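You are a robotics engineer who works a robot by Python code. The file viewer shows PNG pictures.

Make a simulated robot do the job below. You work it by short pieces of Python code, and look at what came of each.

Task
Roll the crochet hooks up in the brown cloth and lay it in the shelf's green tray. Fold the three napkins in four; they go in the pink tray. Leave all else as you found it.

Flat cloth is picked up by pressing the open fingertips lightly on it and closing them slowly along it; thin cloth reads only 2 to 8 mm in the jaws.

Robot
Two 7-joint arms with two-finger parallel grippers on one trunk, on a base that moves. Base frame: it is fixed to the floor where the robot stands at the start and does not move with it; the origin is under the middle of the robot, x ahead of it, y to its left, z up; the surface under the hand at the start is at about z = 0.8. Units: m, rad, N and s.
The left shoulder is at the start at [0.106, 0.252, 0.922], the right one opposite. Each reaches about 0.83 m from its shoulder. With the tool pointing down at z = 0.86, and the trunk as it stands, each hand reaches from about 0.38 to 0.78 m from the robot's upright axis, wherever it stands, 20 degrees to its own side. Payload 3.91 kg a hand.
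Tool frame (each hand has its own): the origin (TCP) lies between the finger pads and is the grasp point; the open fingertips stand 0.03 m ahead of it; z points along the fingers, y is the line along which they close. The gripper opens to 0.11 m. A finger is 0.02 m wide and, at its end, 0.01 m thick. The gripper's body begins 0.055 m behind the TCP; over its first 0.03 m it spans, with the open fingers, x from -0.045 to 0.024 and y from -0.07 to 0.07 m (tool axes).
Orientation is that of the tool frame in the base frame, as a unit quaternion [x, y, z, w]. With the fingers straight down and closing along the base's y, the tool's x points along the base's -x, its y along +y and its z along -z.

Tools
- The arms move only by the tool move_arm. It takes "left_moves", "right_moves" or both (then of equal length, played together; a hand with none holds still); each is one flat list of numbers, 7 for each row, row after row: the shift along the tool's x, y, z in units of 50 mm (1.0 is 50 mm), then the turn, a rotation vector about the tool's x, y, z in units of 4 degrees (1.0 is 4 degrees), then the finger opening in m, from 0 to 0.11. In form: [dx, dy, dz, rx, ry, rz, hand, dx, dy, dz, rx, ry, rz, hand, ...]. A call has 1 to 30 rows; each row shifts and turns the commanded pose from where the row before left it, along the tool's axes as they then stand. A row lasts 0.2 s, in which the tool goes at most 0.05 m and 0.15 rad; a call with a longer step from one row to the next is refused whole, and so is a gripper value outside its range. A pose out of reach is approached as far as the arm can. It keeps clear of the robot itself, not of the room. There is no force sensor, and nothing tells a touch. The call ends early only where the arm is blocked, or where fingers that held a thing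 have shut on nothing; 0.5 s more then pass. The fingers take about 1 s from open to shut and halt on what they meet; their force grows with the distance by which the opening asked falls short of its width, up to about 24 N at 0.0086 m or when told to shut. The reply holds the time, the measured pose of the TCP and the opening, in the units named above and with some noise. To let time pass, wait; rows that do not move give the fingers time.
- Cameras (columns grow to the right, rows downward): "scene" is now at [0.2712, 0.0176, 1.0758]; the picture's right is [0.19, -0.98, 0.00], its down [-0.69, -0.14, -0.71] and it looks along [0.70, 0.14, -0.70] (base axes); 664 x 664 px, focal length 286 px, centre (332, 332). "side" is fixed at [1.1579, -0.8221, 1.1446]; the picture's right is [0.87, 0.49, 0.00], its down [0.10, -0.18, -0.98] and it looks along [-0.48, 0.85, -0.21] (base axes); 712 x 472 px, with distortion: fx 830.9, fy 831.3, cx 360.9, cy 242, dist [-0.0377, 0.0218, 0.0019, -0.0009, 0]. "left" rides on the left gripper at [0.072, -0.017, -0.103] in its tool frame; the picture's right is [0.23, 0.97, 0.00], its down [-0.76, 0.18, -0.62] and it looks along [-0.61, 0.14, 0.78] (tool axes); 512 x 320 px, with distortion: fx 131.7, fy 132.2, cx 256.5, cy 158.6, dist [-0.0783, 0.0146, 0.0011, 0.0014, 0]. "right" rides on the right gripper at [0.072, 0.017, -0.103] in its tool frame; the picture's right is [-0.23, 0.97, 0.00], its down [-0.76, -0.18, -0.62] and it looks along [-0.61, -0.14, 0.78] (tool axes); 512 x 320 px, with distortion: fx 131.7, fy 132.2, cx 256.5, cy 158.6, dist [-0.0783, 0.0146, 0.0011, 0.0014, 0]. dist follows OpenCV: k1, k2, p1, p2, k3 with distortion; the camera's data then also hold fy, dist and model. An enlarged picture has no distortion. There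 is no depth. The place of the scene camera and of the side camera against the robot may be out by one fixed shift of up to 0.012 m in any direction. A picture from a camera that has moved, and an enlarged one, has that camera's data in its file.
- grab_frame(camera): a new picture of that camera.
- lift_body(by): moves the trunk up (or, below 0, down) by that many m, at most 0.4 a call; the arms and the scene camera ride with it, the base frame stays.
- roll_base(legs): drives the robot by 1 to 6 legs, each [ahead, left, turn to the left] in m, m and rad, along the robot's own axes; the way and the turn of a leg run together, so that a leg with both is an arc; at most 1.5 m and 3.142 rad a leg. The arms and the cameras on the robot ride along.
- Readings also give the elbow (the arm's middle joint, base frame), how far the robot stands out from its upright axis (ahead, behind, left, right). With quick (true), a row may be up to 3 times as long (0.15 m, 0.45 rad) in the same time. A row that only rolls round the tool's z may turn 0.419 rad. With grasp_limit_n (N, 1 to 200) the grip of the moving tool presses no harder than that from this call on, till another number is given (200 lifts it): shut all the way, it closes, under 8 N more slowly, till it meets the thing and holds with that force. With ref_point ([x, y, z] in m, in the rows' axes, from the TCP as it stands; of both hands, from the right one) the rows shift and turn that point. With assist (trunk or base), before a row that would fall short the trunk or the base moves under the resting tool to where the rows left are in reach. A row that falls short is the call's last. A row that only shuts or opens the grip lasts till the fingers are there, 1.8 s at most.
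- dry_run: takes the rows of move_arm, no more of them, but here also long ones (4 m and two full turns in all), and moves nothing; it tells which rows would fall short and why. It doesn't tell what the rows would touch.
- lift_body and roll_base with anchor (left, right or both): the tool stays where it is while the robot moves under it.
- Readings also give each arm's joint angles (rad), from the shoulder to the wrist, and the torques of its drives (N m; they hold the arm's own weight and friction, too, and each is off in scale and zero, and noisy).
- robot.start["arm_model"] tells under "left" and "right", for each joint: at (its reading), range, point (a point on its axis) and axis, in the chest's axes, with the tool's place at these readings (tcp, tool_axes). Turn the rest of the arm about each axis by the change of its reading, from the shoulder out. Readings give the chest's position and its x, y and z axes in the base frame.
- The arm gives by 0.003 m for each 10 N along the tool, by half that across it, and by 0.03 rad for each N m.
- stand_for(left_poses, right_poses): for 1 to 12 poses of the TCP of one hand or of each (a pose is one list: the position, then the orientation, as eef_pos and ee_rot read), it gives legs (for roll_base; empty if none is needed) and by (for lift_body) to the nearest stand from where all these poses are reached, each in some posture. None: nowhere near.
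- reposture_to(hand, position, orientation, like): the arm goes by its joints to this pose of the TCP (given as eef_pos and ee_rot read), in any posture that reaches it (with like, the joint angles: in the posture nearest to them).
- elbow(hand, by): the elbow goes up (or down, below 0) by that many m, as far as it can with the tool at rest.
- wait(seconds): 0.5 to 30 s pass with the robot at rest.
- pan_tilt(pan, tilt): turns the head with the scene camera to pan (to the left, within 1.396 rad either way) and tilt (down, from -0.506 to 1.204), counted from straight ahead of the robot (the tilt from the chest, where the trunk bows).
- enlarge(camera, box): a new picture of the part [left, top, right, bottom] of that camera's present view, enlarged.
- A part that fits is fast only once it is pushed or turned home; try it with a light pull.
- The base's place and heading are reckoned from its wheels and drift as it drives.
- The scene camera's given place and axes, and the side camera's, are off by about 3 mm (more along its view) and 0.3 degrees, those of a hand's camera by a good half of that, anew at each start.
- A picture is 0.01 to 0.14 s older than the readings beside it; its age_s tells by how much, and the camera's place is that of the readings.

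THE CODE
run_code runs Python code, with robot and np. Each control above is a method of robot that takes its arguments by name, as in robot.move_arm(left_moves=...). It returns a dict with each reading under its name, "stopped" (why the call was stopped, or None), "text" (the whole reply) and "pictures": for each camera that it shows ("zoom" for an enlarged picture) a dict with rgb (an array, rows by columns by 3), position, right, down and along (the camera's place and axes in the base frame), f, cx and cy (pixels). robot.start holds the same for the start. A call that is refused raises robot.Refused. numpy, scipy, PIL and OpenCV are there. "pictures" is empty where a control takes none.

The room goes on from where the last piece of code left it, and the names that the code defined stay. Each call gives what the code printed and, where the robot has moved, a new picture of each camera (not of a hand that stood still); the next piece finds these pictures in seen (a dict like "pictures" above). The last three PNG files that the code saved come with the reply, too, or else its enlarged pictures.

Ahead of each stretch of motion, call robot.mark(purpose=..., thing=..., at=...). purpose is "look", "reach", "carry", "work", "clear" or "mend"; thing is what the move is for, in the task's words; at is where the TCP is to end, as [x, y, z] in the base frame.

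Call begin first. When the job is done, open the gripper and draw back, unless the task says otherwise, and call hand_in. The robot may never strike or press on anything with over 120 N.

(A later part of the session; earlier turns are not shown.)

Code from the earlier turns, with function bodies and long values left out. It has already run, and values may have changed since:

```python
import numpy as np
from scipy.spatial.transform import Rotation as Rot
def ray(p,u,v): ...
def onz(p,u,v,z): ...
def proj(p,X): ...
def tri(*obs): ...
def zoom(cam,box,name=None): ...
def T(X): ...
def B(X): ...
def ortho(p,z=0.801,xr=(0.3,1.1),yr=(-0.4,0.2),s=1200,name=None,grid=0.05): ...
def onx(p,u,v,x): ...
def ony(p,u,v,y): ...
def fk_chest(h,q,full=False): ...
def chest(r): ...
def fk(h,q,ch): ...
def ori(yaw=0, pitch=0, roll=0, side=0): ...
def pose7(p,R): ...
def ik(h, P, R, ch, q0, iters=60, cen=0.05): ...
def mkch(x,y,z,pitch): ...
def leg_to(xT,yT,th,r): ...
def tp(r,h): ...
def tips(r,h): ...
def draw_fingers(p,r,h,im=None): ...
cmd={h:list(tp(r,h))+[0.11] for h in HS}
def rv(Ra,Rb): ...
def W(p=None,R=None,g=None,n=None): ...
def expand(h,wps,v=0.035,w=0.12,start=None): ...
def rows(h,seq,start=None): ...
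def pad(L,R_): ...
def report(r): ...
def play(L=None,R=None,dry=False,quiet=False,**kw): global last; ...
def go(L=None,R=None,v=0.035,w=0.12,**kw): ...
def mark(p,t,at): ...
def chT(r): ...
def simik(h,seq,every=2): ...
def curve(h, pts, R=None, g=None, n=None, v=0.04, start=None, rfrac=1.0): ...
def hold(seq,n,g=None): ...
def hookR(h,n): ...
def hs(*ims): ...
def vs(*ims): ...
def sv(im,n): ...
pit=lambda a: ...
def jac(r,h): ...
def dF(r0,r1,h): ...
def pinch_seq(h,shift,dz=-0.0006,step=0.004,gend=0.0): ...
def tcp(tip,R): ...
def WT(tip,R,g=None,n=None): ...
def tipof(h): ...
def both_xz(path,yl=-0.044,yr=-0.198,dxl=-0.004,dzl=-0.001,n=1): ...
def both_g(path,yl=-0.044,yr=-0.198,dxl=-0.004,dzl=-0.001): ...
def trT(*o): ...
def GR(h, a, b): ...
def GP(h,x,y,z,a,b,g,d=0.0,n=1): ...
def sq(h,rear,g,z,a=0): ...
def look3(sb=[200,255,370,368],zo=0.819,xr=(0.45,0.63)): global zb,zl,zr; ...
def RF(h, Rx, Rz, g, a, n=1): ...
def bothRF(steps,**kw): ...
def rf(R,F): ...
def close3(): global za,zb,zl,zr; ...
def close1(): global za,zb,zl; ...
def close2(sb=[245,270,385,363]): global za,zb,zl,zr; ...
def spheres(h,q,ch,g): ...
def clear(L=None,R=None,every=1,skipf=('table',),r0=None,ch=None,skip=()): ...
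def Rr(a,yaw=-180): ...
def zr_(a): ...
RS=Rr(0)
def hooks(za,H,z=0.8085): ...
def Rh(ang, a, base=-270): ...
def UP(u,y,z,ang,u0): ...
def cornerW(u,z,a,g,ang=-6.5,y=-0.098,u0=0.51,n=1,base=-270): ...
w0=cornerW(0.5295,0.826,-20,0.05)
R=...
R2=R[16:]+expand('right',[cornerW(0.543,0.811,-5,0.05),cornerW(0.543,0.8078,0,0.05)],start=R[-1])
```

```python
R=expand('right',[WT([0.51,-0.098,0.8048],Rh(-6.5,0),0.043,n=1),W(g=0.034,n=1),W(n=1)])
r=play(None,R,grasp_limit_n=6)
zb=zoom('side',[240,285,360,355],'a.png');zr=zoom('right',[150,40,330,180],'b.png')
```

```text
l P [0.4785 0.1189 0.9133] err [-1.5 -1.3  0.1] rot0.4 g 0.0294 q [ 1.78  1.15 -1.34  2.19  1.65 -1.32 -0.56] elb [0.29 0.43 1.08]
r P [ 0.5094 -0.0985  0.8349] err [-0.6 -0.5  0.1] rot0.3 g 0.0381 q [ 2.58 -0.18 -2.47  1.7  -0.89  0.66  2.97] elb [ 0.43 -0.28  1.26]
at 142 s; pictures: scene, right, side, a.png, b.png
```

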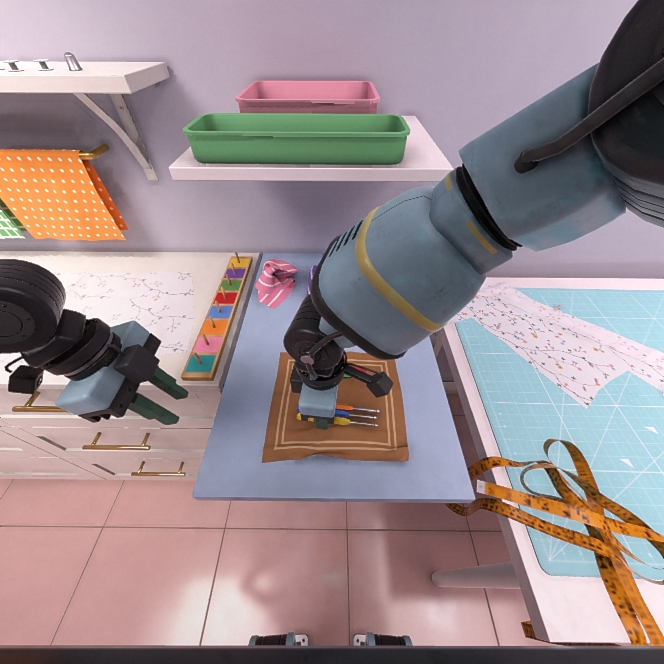

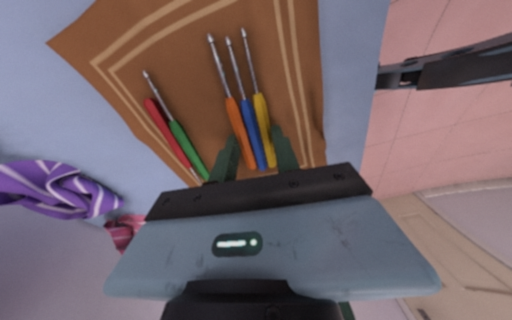

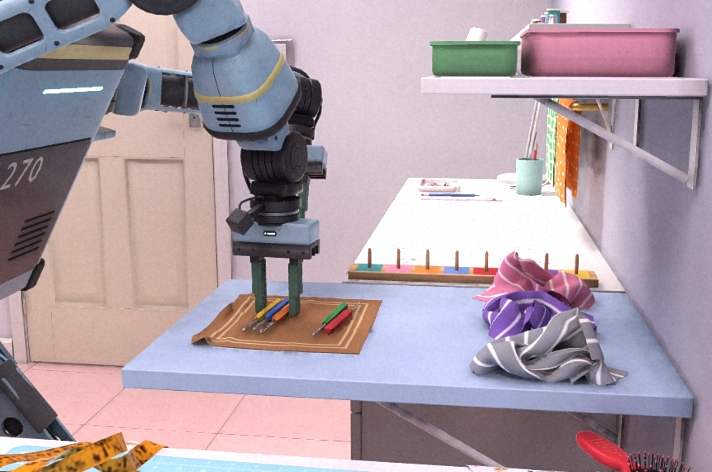

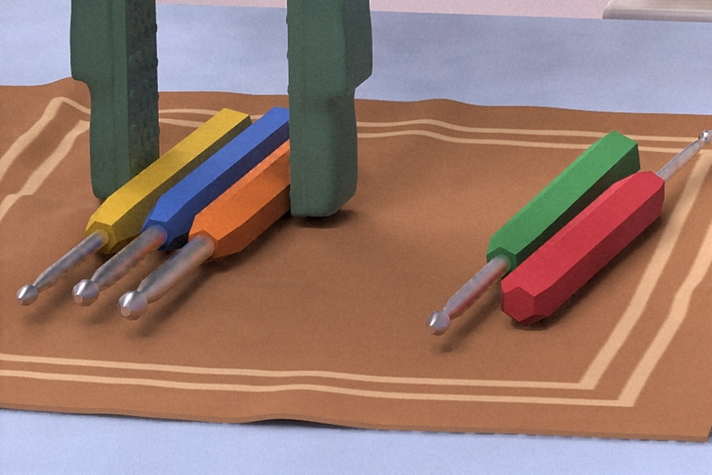

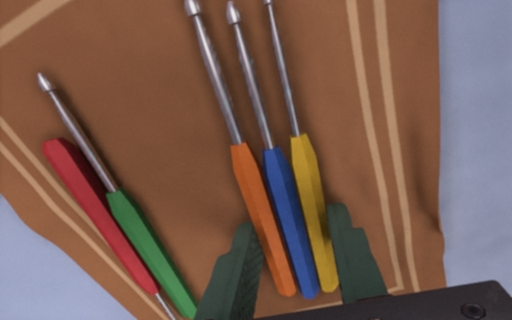

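```python
R=expand('right',[WT([0.511,-0.097,0.809],Rh(-6,0),n=1),WT([0.5195,-0.075,0.809],Rh(0,0),n=3),WT([0.5195,-0.075,0.8048],Rh(0,0),n=2)])
mark('carry','crochet hooks',R[-1][0])
r=play(None,R,quiet=True)
R=expand('right',[WT([0.5195,-0.075,0.8052],Rh(0,0),0.047,n=2),WT([0.5195,-0.075,0.815],Rh(0,0),0.047,n=1)])
R+=curve('right',[tcp([0.52,-0.075,0.845],Rh(0,0)),tcp([0.575,-0.108,0.85],Rh(-6,18)),tcp([0.589,-0.112,0.83],Rh(-6,18))],R=Rh(-6,18),g=0.018,n=7,start=R[-1])
clear(None,R);play(None,R,dry=True)
```

```text
right row 7 unreach 0.002
right row 8 unreach 0.013
right row 9 unreach 0.022
{} jointmargin {'right': np.float64(0.0)}
10 rows: right hand would fall short: row 7, 8, 9, 10 (row 7: the arm would meet the robot's body; short by 0.007 m and 0.035 rad; another posture of the arm reaches the last pose; with assist the robot looks for a place from which the rows are in reach)
at 143 s; pictures: scene, right, side
```

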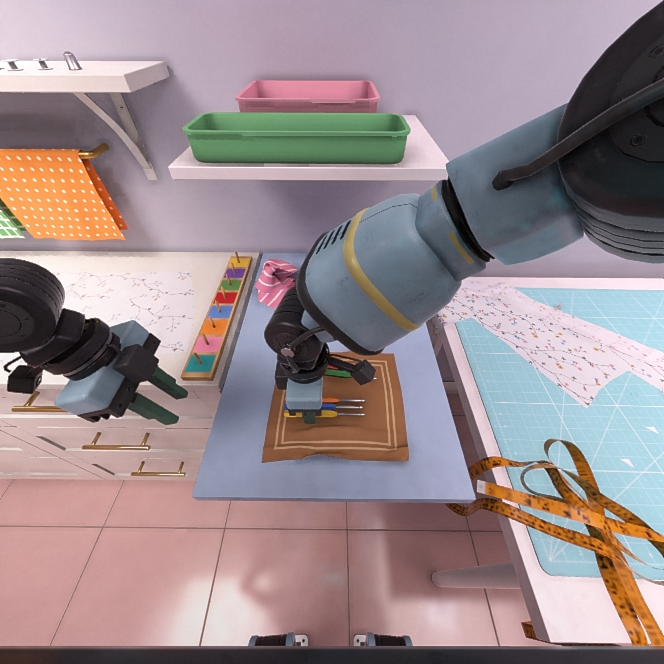

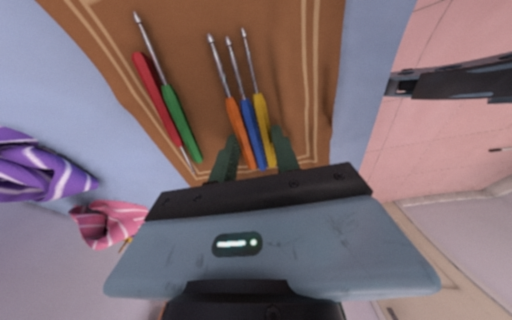

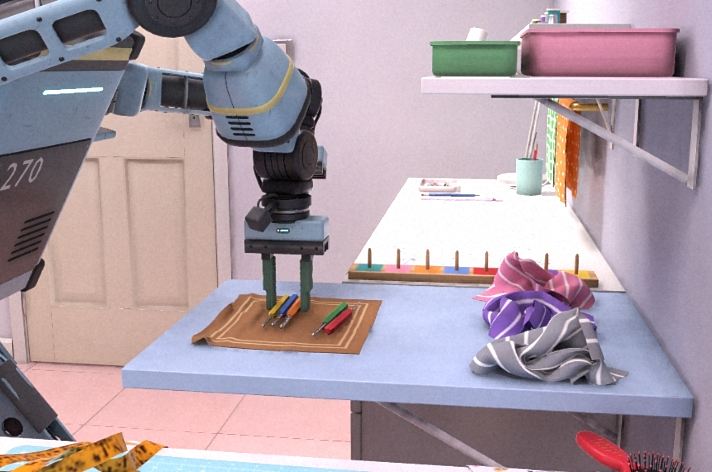

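```python
zr=zoom('right',[110,5,300,180],'a.png');za=zoom('scene',[270,345,400,445],'c.png')
sv(ortho(zr,z=0.8095,xr=(0.48,0.66),yr=(-0.22,-0.02),s=3500,grid=0.01),'b.png')
```

```text
at 143 s; pictures: a.png, c.png, b.png
```

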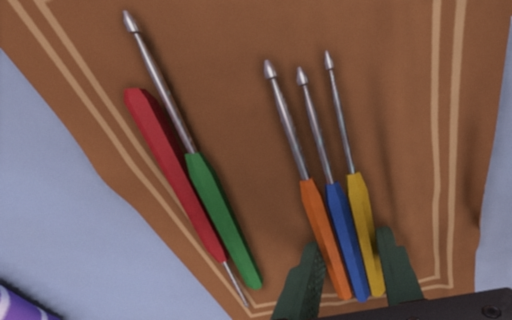

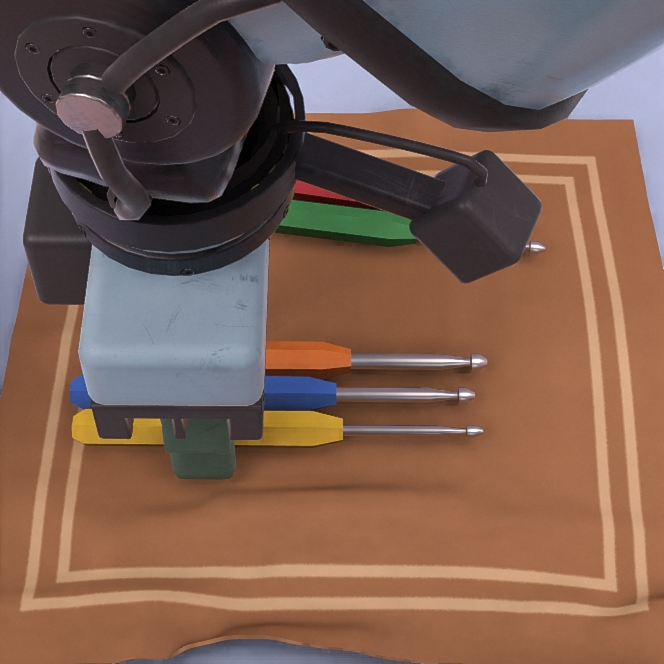

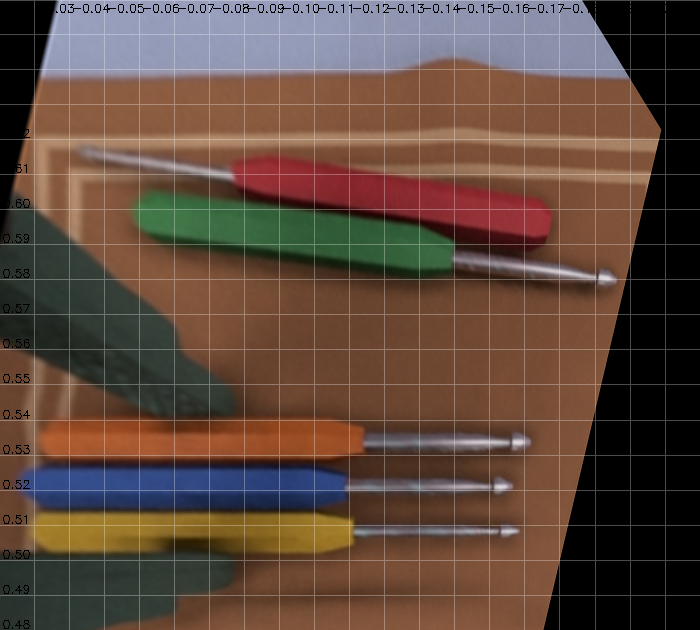

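```python
def innerW(u,z,a,g,ang,y,u0,n=1,base=-270,sgn=-1):
    ar=np.radians(a);d=np.array([np.sin(ar),-np.cos(ar)]);e=np.array([np.cos(ar),np.sin(ar)])
    t=np.array([u,z])-sgn*(g/2+0.002)*e+0.002*d
    return WT(UP(t[0],y,t[1],ang,u0),Rh(ang,a,base),g,n)
an=-8
R=expand('right',[WT([0.5195,-0.075,0.8055],Rh(0,0),0.047,n=2),WT([0.5195,-0.075,0.818],Rh(0,0),0.047,n=1)])
w0=innerW(0.597,0.826,-18,0.018,an,-0.115,0.5965)
R+=curve('right',[tcp([0.52,-0.075,0.845],Rh(0,0)),w0['p']+[-0.015,0.005,0.025],w0['p']],R=w0['R'],g=0.018,n=9,start=R[-1],rfrac=0.75)
R+=expand('right',[innerW(0.597,0.8195,-18,0.018,an,-0.115,0.5965)],start=R[-1]);n1=len(R)
R+=expand('right',[innerW(0.597,0.8158,-18,0.018,an,-0.115,0.5965),innerW(0.602,0.815,-16,0.018,an,-0.115,0.5965),innerW(0.606,0.8125,-11,0.018,an,-0.115,0.5965),
   WT([0.6135,-0.135,0.8055],Rh(an,-8),n=1),WT([0.611,-0.1545,0.8055],Rh(an,-6),n=2)],start=R[-1])
print(clear(None,R));play(None,R,dry=True)
```

```text
{('right', 'shelf'): (np.float64(0.034), 10, 'wrist')} jointmargin {'right': np.float64(0.03)}
{'left': array([ 1.784,  1.148, -1.335,  2.192,  1.653, -1.323, -0.562]), 'right': array([ 2.0834,  0.2022, -1.9   ,  1.3028, -1.3618,  1.299 ,  2.7663])}
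19 rows: every row is in reach
at 143 s; pictures: scene, side
```

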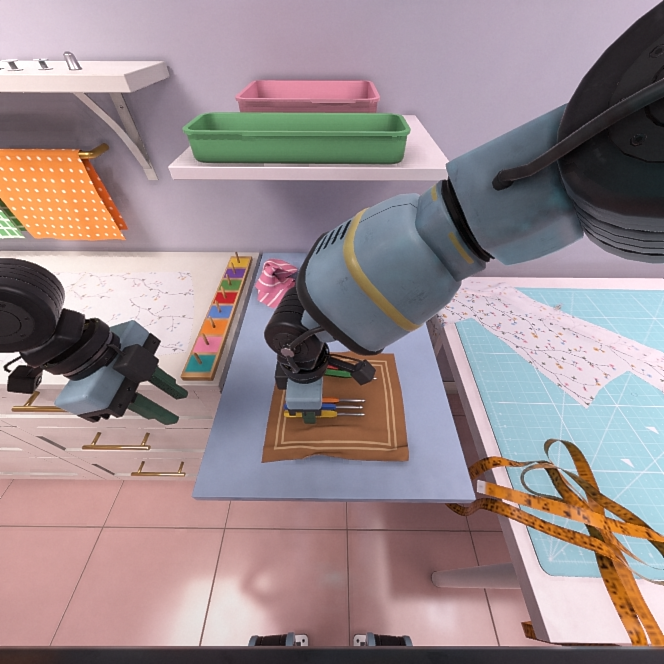

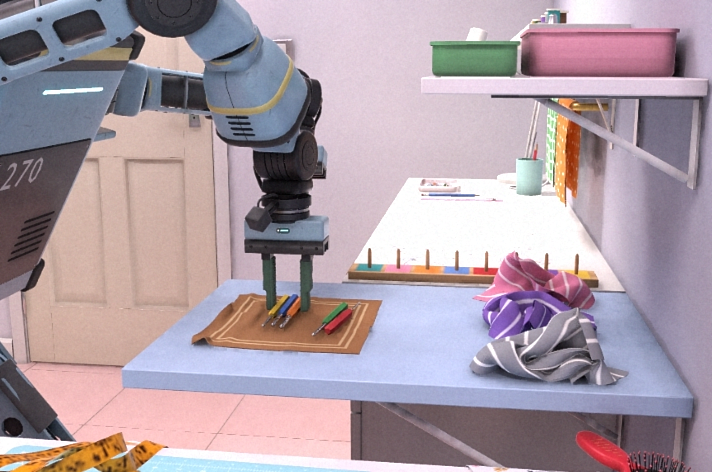

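```python
mark('reach','crochet hooks',R[-1][0])
r=play(None,R[:n1],grasp_limit_n=15)
zb=zoom('side',[255,285,375,355],'a.png');zr=zoom('right',[170,60,330,180],'b.png');za=zoom('scene',[275,345,395,445],'c.png')
```

```text
l P [0.4785 0.1189 0.9135] err [-1.5 -1.4  0.3] rot0.3 g 0.0294 q [ 1.79  1.15 -1.33  2.19  1.66 -1.32 -0.56] elb [0.29 0.43 1.08]
r P [ 0.6155 -0.1182  0.8422] err [-0.4 -0.5 -0.5] rot0.0 g 0.0179 q [ 2.2  -0.05 -2.23  0.97 -0.78  1.31  2.48] elb [ 0.47 -0.32  1.14]
at 146 s; pictures: scene, right, side, a.png, b.png, c.png
```

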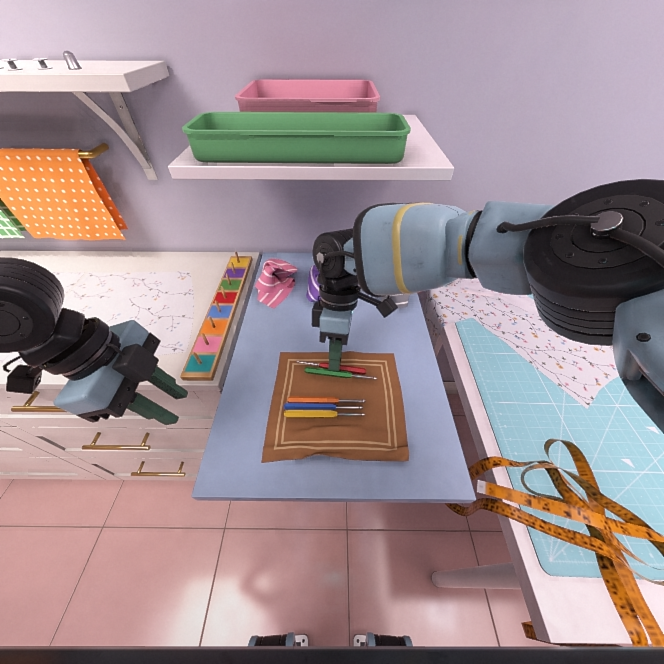

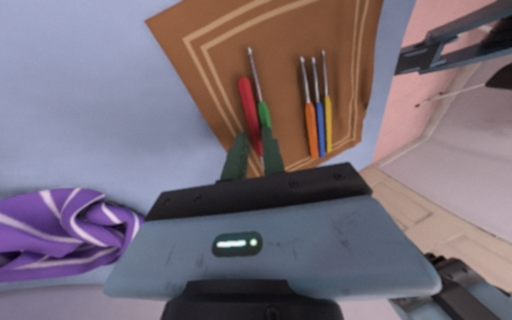

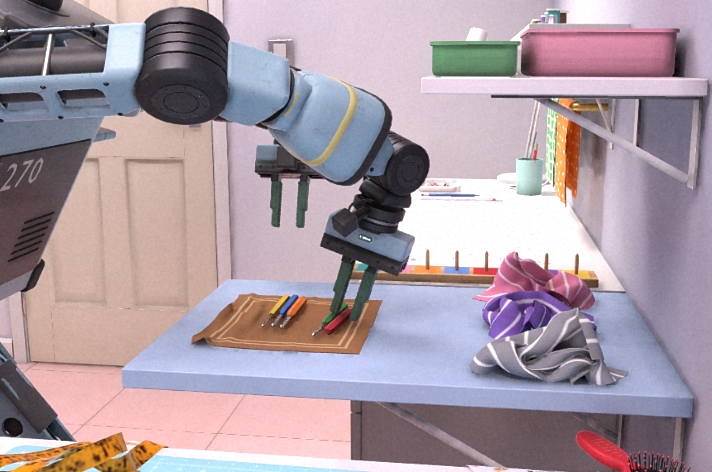

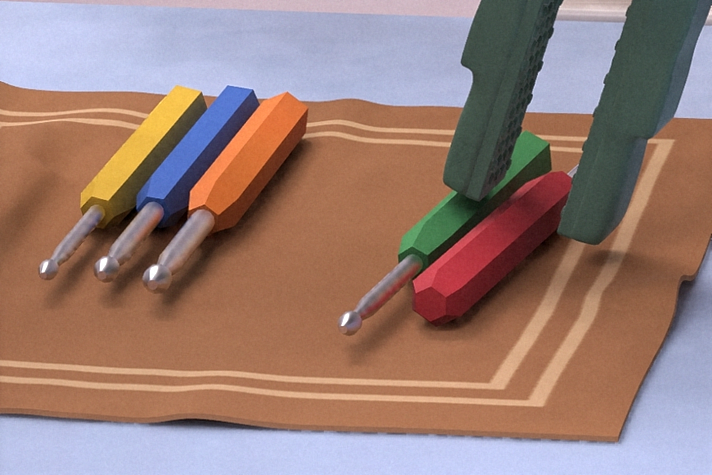

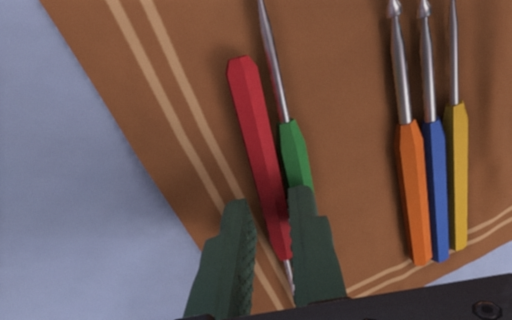

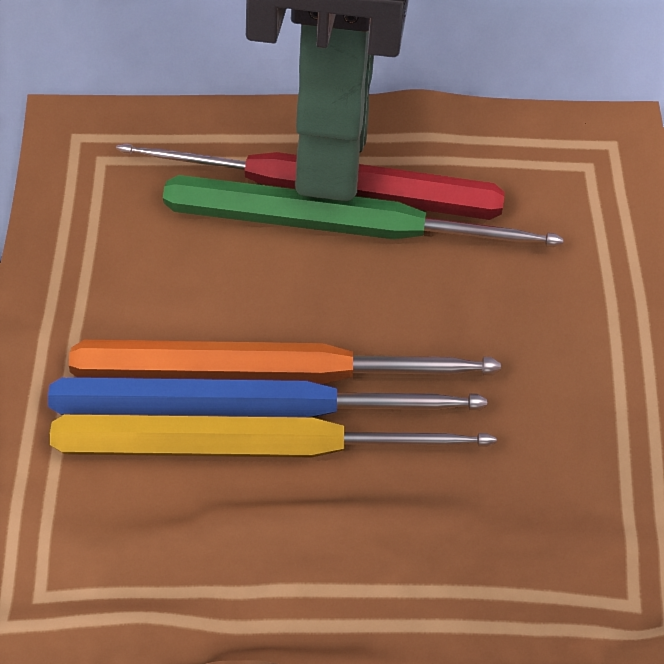

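```python
R2=[(P+[0.001,0,0],Rm,g) for P,Rm,g in R[n1:]]
R2+=expand('right',[WT([0.6115,-0.1545,0.805],Rh(an,-5),0.006,n=2)],start=R2[-1])
r=play(None,R2)
zb=zoom('side',[255,285,375,355],'a.png');zr=zoom('right',[170,60,330,180],'b.png');za=zoom('scene',[275,345,395,445],'c.png')
```

```text
l P [0.4784 0.119  0.9134] err [-1.6 -1.3  0.2] rot0.3 g 0.0294 q [ 1.78  1.15 -1.33  2.19  1.66 -1.32 -0.56] elb [0.29 0.43 1.08]
r P [ 0.6144 -0.1558  0.8349] err [ 0.3 -0.9  0. ] rot0.2 g 0.0118 q [ 2.34  0.06 -2.33  1.32 -0.95  1.    2.66] elb [ 0.47 -0.36  1.19]
at 148 s; pictures: scene, right, side, a.png, b.png, c.png
```

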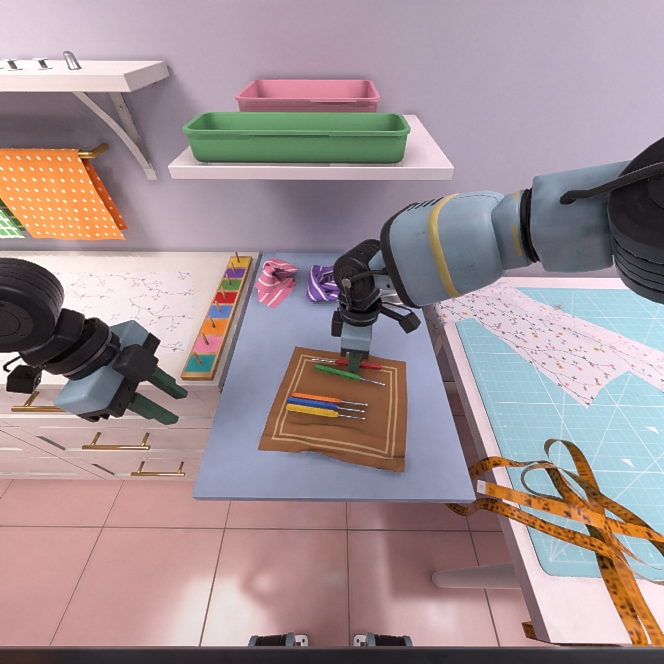

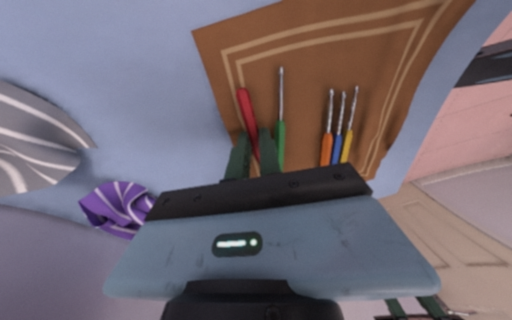

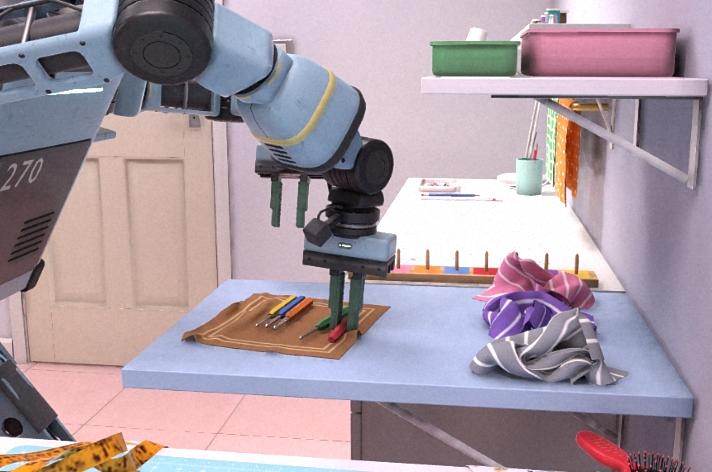

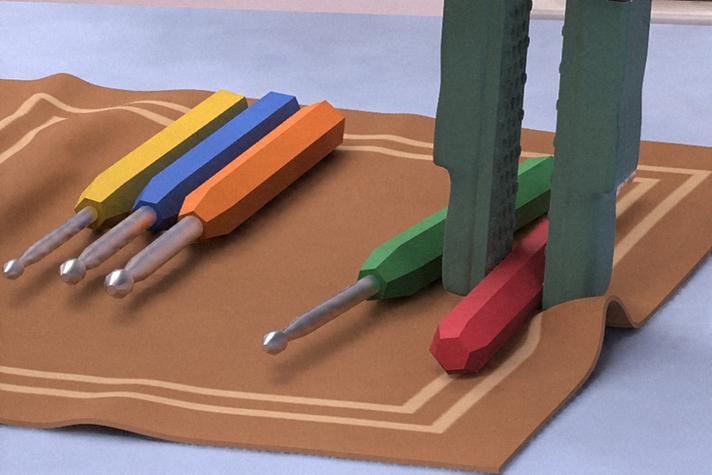

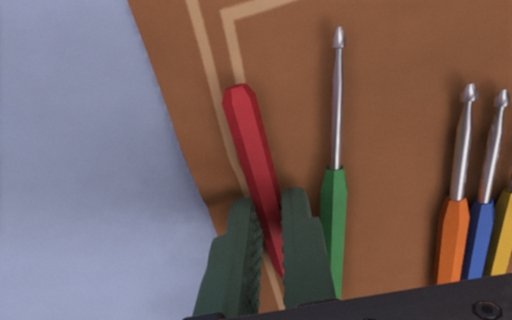

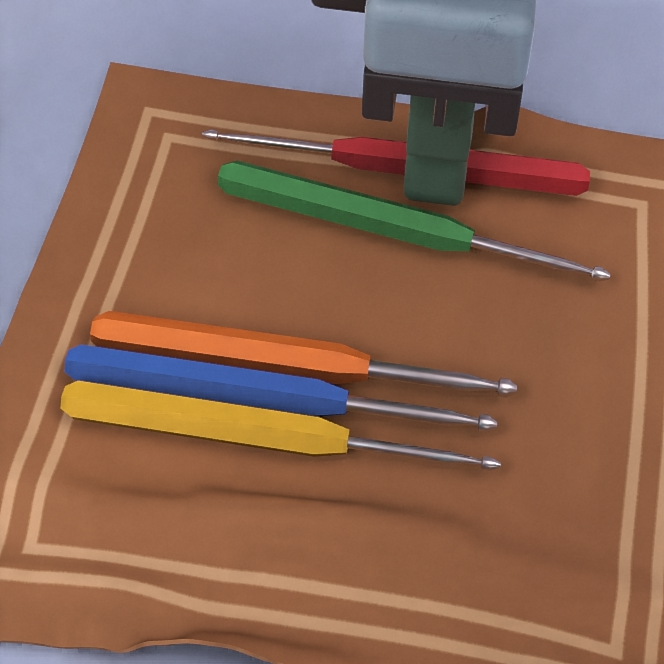

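```python
HK=hooks(za,{'red':((590,181),(201,134)),'green':((218,176),(611,275)),'orange':((91,326),(518,387)),'blue':((64,359),(499,423)),'yellow':((61,398),(502,464))})
print('necks',[np.round(T(onz(za,u,v,0.8085)),4) for u,v in[(332,151),(369,368),(347,402),(349,440)]])
print('finger',T(onz(za,433,203,0.805)),tipof('right'))
zc=zoom('scene',[245,330,425,490],'a.png')
```

```text
red butt [ 0.5974 -0.2094] tip [ 0.6173 -0.0698] len 0.141 ang -8.1
green butt [ 0.5989 -0.0769] tip [ 0.559  -0.2124] len 0.141 ang -16.4
orange butt [ 0.5388 -0.0374] tip [ 0.5174 -0.1774] len 0.142 ang -8.7
blue butt [ 0.5267 -0.0297] tip [ 0.5049 -0.1704] len 0.142 ang -8.8
yellow butt [ 0.5129 -0.0303] tip [ 0.4912 -0.1703] len 0.142 ang -8.8
necks [array([ 0.61  , -0.1176,  0.8085]), array([ 0.5239, -0.1294,  0.8085]), array([ 0.5119, -0.1222,  0.8085]), array([ 0.499 , -0.1227,  0.8085])]
finger [ 0.5901 -0.1534  0.805 ] [ 0.6115 -0.1545  0.805 ]
at 148 s; pictures: a.png
```

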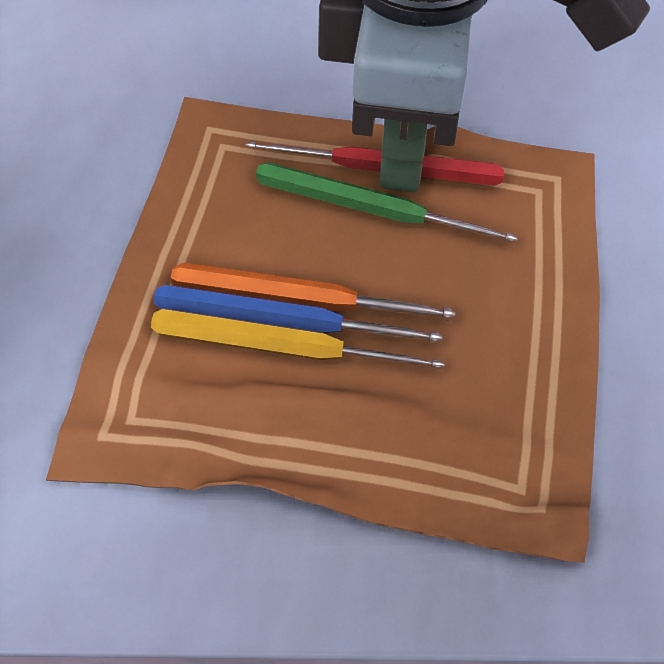

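```python
Rp=Rh(-8.7,-7)
R=curve('right',[tcp([0.6115,-0.1545,0.84],Rp),tcp([0.5063,-0.1615,0.855],Rp),tcp([0.5063,-0.1615,0.816],Rp)],R=Rp,n=8)
R+=expand('right',[WT([0.5063,-0.1615,0.8125],Rp,n=1)],start=R[-1]);n1=len(R)
R+=expand('right',[WT([0.5063,-0.1615,0.813],Rp,0.02,n=2),WT([0.507,-0.1615,0.825],Rp,n=1)],start=R[-1])
gp=HK['green'][0]+0.022*(HK['green'][1]-HK['green'][0])/0.141+[0.0068,0,0];print(gp)
Rg=Rh(-16.4,-8)
R+=curve('right',[tcp([0.51,-0.16,0.85],Rp),tcp([gp[0],gp[1],0.85],Rg),tcp([gp[0],gp[1],0.82],Rg)],R=Rg,g=0.022,n=7,start=R[-1])
R+=expand('right',[WT([gp[0],gp[1],0.807],Rg,n=2)],start=R[-1])
print(clear(None,R));play(None,R,dry=True)
```

```text
[ 0.5995 -0.098   0.8085]
{} jointmargin {'right': np.float64(0.0)}
{'left': array([ 1.785,  1.15 , -1.333,  2.192,  1.655, -1.323, -0.562]), 'right': array([ 2.193 ,  0.0138, -2.1005,  1.1991, -1.0863,  1.1701,  2.8772])}
21 rows: every row is in reach
at 148 s; pictures: scene, side
```

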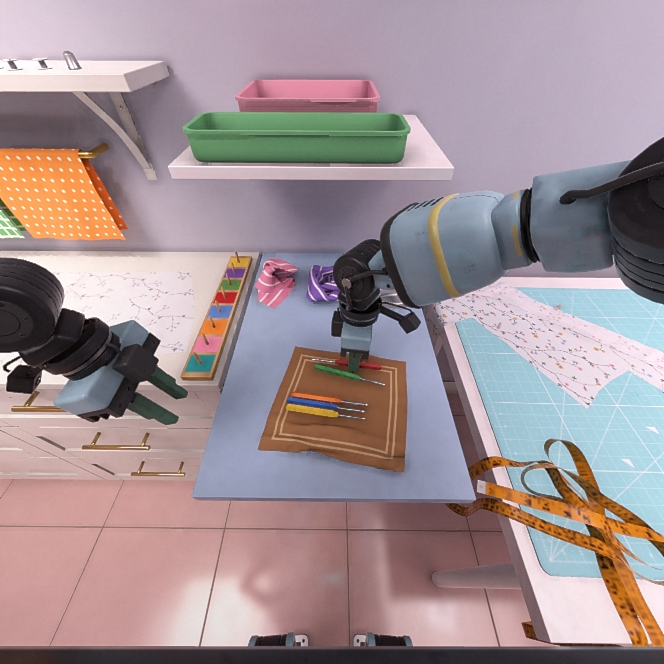

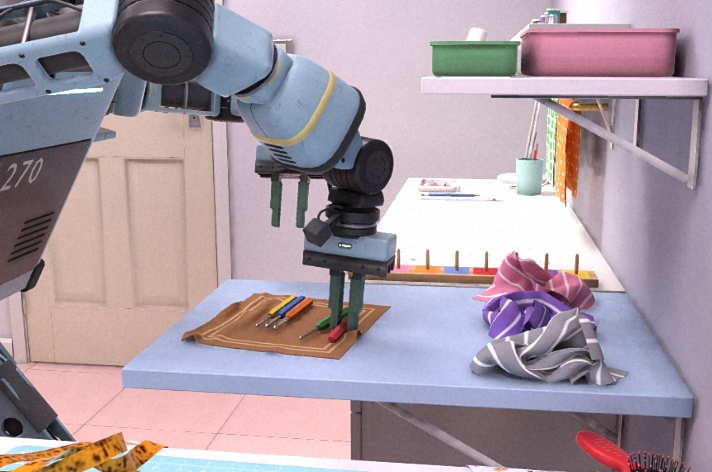

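```python
mark('carry','crochet hooks',R[n1-1][0])
r=play(None,R[:n1-1])
zb=zoom('side',[225,280,345,355],'a.png');zr=zoom('right',[170,50,330,180],'b.png');za=zoom('scene',[275,355,395,455],'c.png')
```

```text
l P [0.4785 0.1189 0.9133] err [-1.5 -1.4  0.1] rot0.4 g 0.0294 q [ 1.78  1.15 -1.33  2.19  1.66 -1.32 -0.56] elb [0.29 0.43 1.08]
r P [ 0.5092 -0.1624  0.845 ] err [-0.7 -0.4 -0.8] rot0.2 g 0.0118 q [ 2.5   0.12 -2.37  1.78 -1.01  0.83  2.93] elb [ 0.45 -0.38  1.24]
at 150 s; pictures: scene, right, side, a.png, b.png, c.png
```

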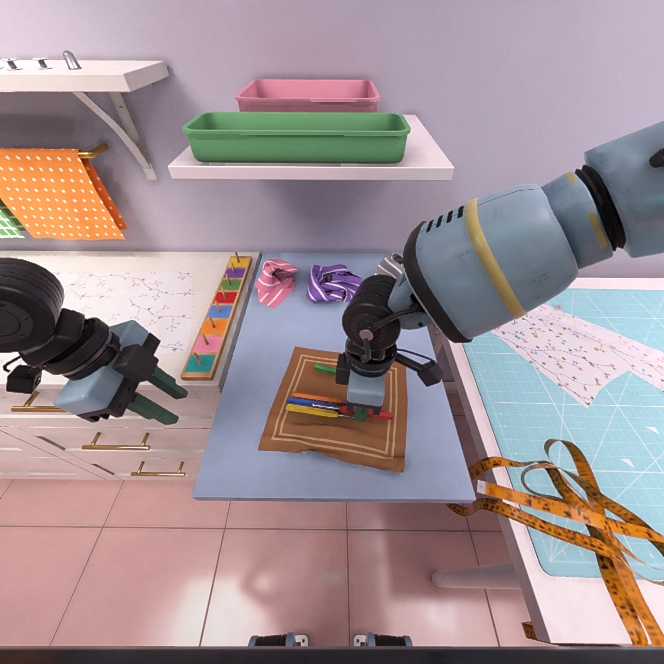

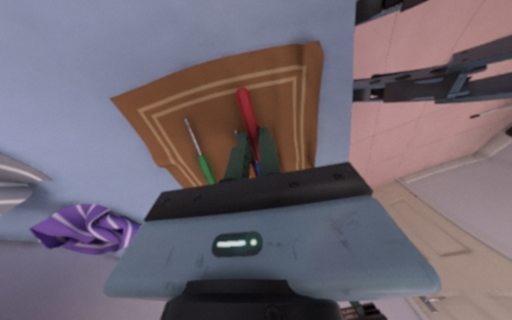

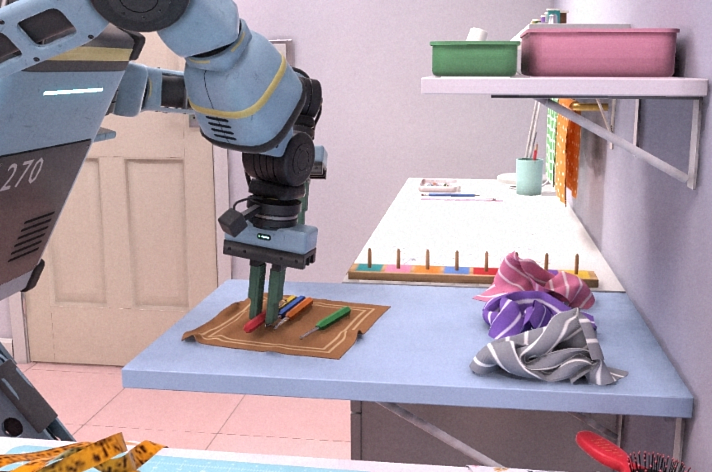

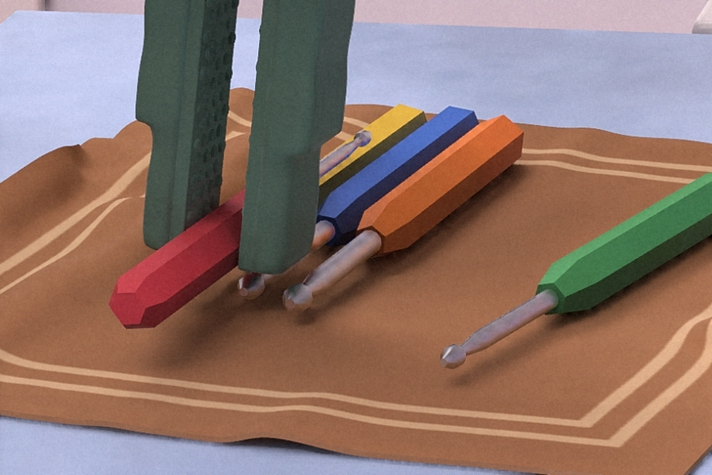

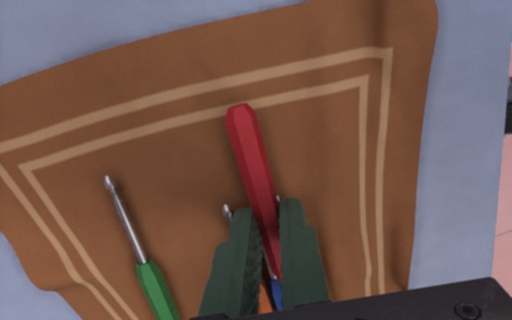

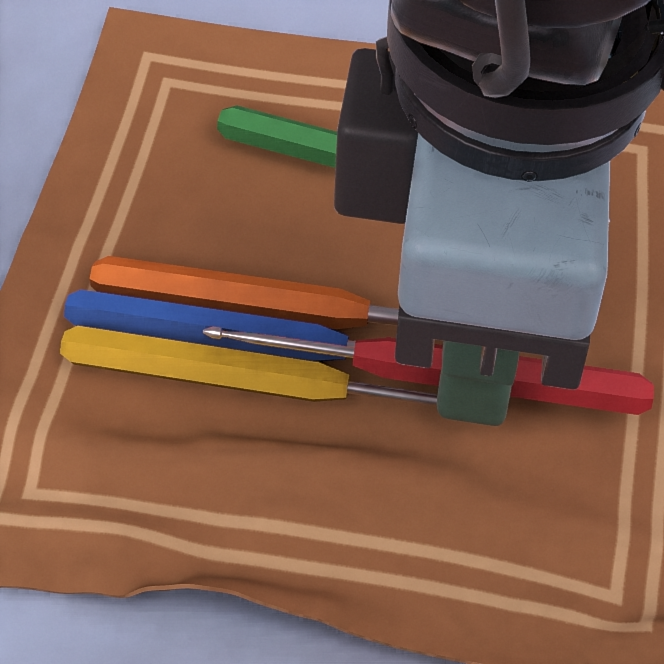

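```python
r=play(None,R[n1-1:n1+3],quiet=True)
mark('reach','crochet hooks',R[-1][0])
r=play(None,R[n1+3:-2])
zb=zoom('side',[240,280,360,355],'a.png');zr=zoom('right',[170,50,330,180],'b.png');za=zoom('scene',[275,350,405,455],'c.png')
```

```text
l P [0.4786 0.1188 0.9133] err [-1.4 -1.4  0.1] rot0.3 g 0.0294 q [ 1.79  1.15 -1.33  2.19  1.66 -1.32 -0.56] elb [0.29 0.43 1.08]
r P [ 0.6033 -0.099   0.8491] err [-0.2  0.1 -0.6] rot0.3 g 0.0218 q [ 2.32 -0.05 -2.28  1.21 -0.85  1.08  2.79] elb [ 0.46 -0.32  1.18]
at 154 s; pictures: scene, right, side, a.png, b.png, c.png
```

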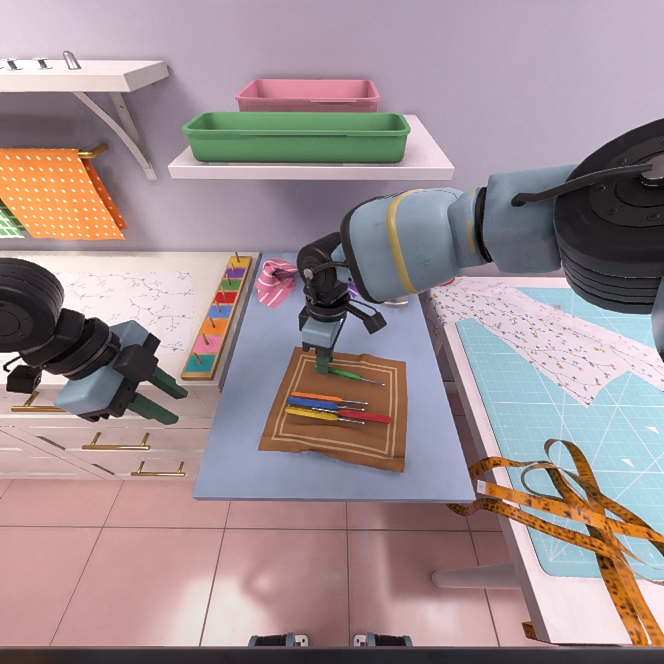

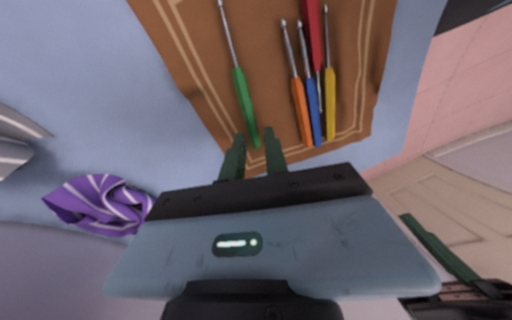

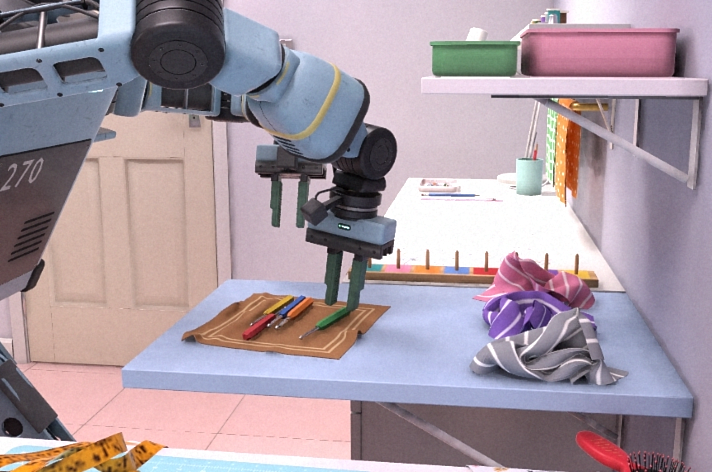

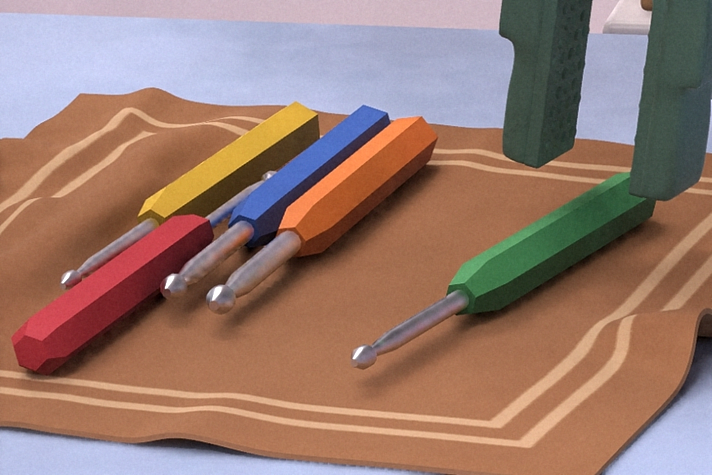

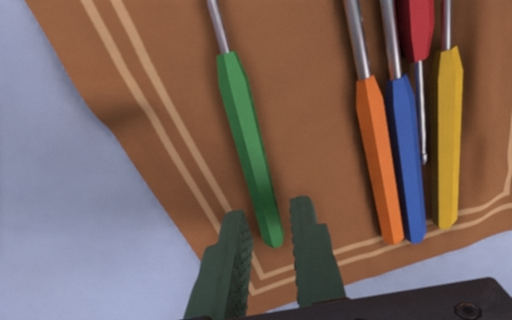

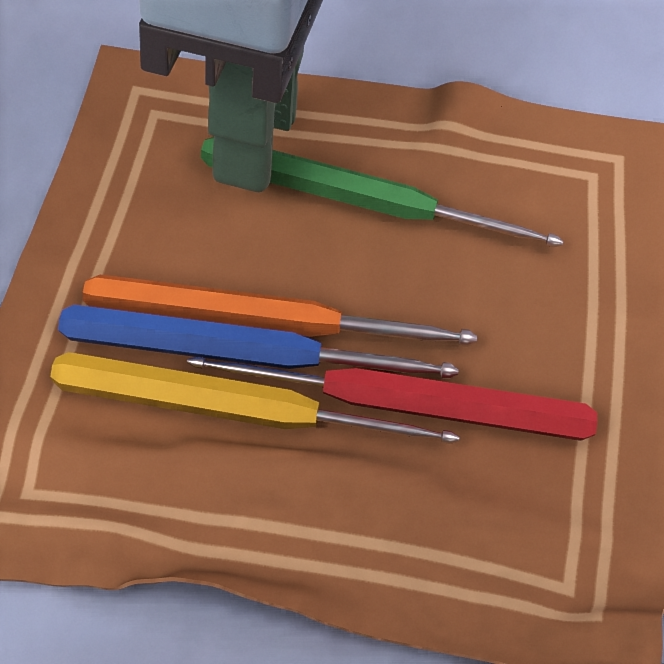

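```python
HK=hooks(za,{'red':((597,422),(186,361)),'orange':((83,289),(478,338)),'blue':((58,322),(460,371)),'yellow':((51,371),(460,437))})
nb,no=T(onz(za,320,353,0.8085)),T(onz(za,340,322,0.8085));print(nb,no)
ax=np.array([-np.sin(np.radians(8.5)),-np.cos(np.radians(8.5)),0]);nrm=np.array([-ax[1],ax[0],0])
mid=nb+nrm*((no-nb)@nrm)/2+ax*0.003;tg=mid+ax*0.070+[0.0068,0,0];print(mid,tg)
R=expand('right',[WT([gp[0],gp[1],0.8075],Rg,n=2),WT([gp[0],gp[1],0.806],Rg,0.006,n=2)])
r=play(None,R)
def yawpath(h,ctrl,y0,y1,a0,a1,n,g=None,start=None,f0=0.08,f1=0.9):
    # bezier on the tip, yaw y0->y1 (deg), pitch about local forward axis a0->a1
    P0,R0,g0=start or cmd[h];t0=P0+0.03*R0[:,2]
    c=curve(h,ctrl,n=n,start=(t0,R0,g0));out=[]
    for i,(t,_,_) in enumerate(c):
        s=np.clip(((i+1)/n-f0)/(f1-f0),0,1);s=0.5*s+0.5*(3*s*s-2*s**3)
        Rm=pit(a0+(a1-a0)*s)@ori(yaw=y0+(y1-y0)*s);out.append((tcp(t,Rm),Rm,g0 if g is None else g0+(g-g0)*s))
    return out
Rq=Rh(-8.5,-17,-90)
R=expand('right',[WT([gp[0],gp[1],0.82],Rg,n=2)])
R+=yawpath('right',[[gp[0],gp[1],0.86],[tg[0],tg[1],0.865],[tg[0],tg[1],0.83]],-286.4,-98.5,-8,-17,15,start=R[-1],f0=0,f1=1)
R+=expand('right',[WT([tg[0],tg[1],0.819],Rq,n=2)],start=R[-1])
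print(max(np.linalg.norm(rv(a[1],b[1])) for a,b in zip(R,R[1:])));clear(None,R)
print(r['right_grip_width'])
```

```text
red butt [ 0.4893 -0.2151] tip [ 0.5109 -0.0755] len 0.141 ang -8.8
orange butt [ 0.5386 -0.037 ] tip [ 0.52   -0.1775] len 0.142 ang -7.5
blue butt [ 0.5255 -0.0294] tip [ 0.5076 -0.1702] len 0.142 ang -7.3
yellow butt [ 0.5069 -0.0291] tip [ 0.4839 -0.1685] len 0.141 ang -9.4
[ 0.5141 -0.122   0.8085] [ 0.526  -0.1291  0.8085]
[ 0.52   -0.1259  0.8085] [ 0.5164 -0.1951  0.8085]
l P [0.4784 0.119  0.9134] err [-1.6 -1.2  0.2] rot0.3 g 0.0294 q [ 1.78  1.15 -1.33  2.19  1.66 -1.32 -0.56] elb [0.29 0.43 1.08]
r P [ 0.6034 -0.0993  0.8362] err [-0.1 -0.1  0.5] rot0.3 g 0.0123 q [ 2.29 -0.06 -2.29  1.2  -0.86  1.06  2.79] elb [ 0.47 -0.32  1.17]
0.2733576343094268
{} jointmargin {'right': np.float64(0.14)}
0.0123
at 155 s; pictures: scene, right, side
```

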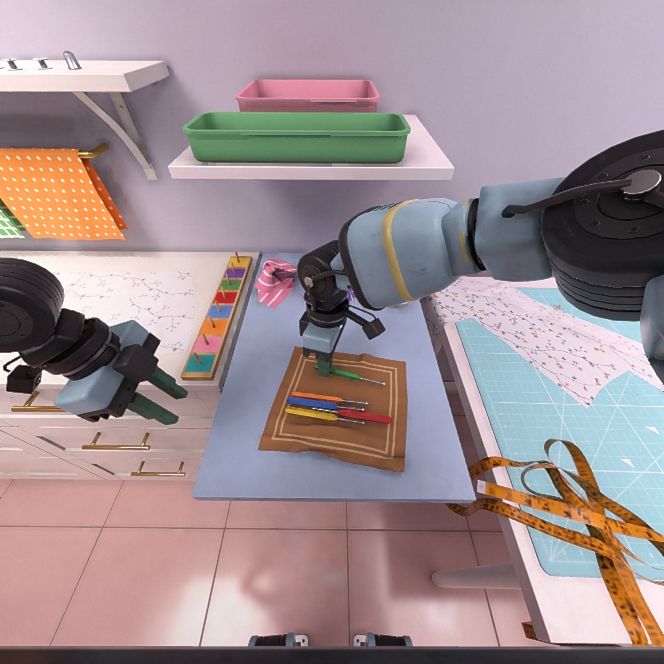

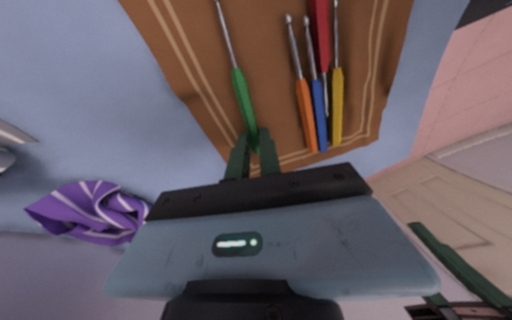

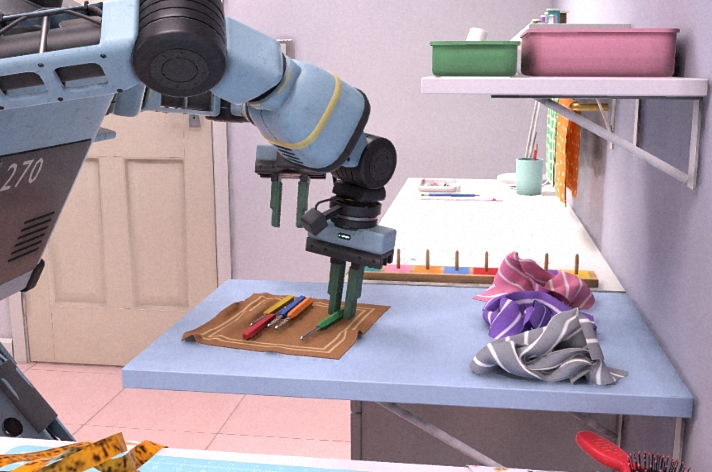

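```python
R=expand('right',[WT([gp[0],gp[1],0.82],Rg,n=2)])
c=curve('right',[[gp[0],gp[1],0.86],[tg[0],tg[1],0.865],[tg[0],tg[1],0.828]],n=15,start=(np.array([gp[0],gp[1],0.82]),Rg,0.006))
for i,(t,_,_) in enumerate(c):
    s=min(1,(i+1)/14.5);s=0.5*s+0.5*(3*s*s-2*s**3);Rm=Rh(-16.4+188.4*s,-8+25*s);R.append((tcp(t,Rm),Rm,0.006))
Rq=R[-1][1];print(np.degrees(np.linalg.norm(rv(Rq,Rh(-8,-17,-90)))))
R+=expand('right',[WT([tg[0],tg[1],0.82],Rq,n=2)],start=R[-1])
clear(None,R)
mark('carry','crochet hooks',R[-1][0])
r=play(None,R,quick=True)
zb=zoom('side',[235,280,355,355],'a.png');zr=zoom('right',[170,50,330,180],'b.png');za=zoom('scene',[275,355,405,455],'c.png')
```

```text
8.15621986261692e-15
{} jointmargin {'right': np.float64(0.14)}
l P [0.4785 0.1189 0.9133] err [-1.5 -1.4  0.1] rot0.4 g 0.0294 q [ 1.82  1.15 -1.38  2.19  1.66 -1.31 -0.56] elb [0.29 0.43 1.08]
r P [ 0.5256 -0.1968  0.8484] err [ 0.5 -0.5 -0.3] rot0.2 g 0.012 q [ 2.17  0.39 -1.97  1.65 -1.19  1.28 -0.3 ] elb [ 0.46 -0.47  1.14]
at 159 s; pictures: scene, right, side, a.png, b.png, c.png
```

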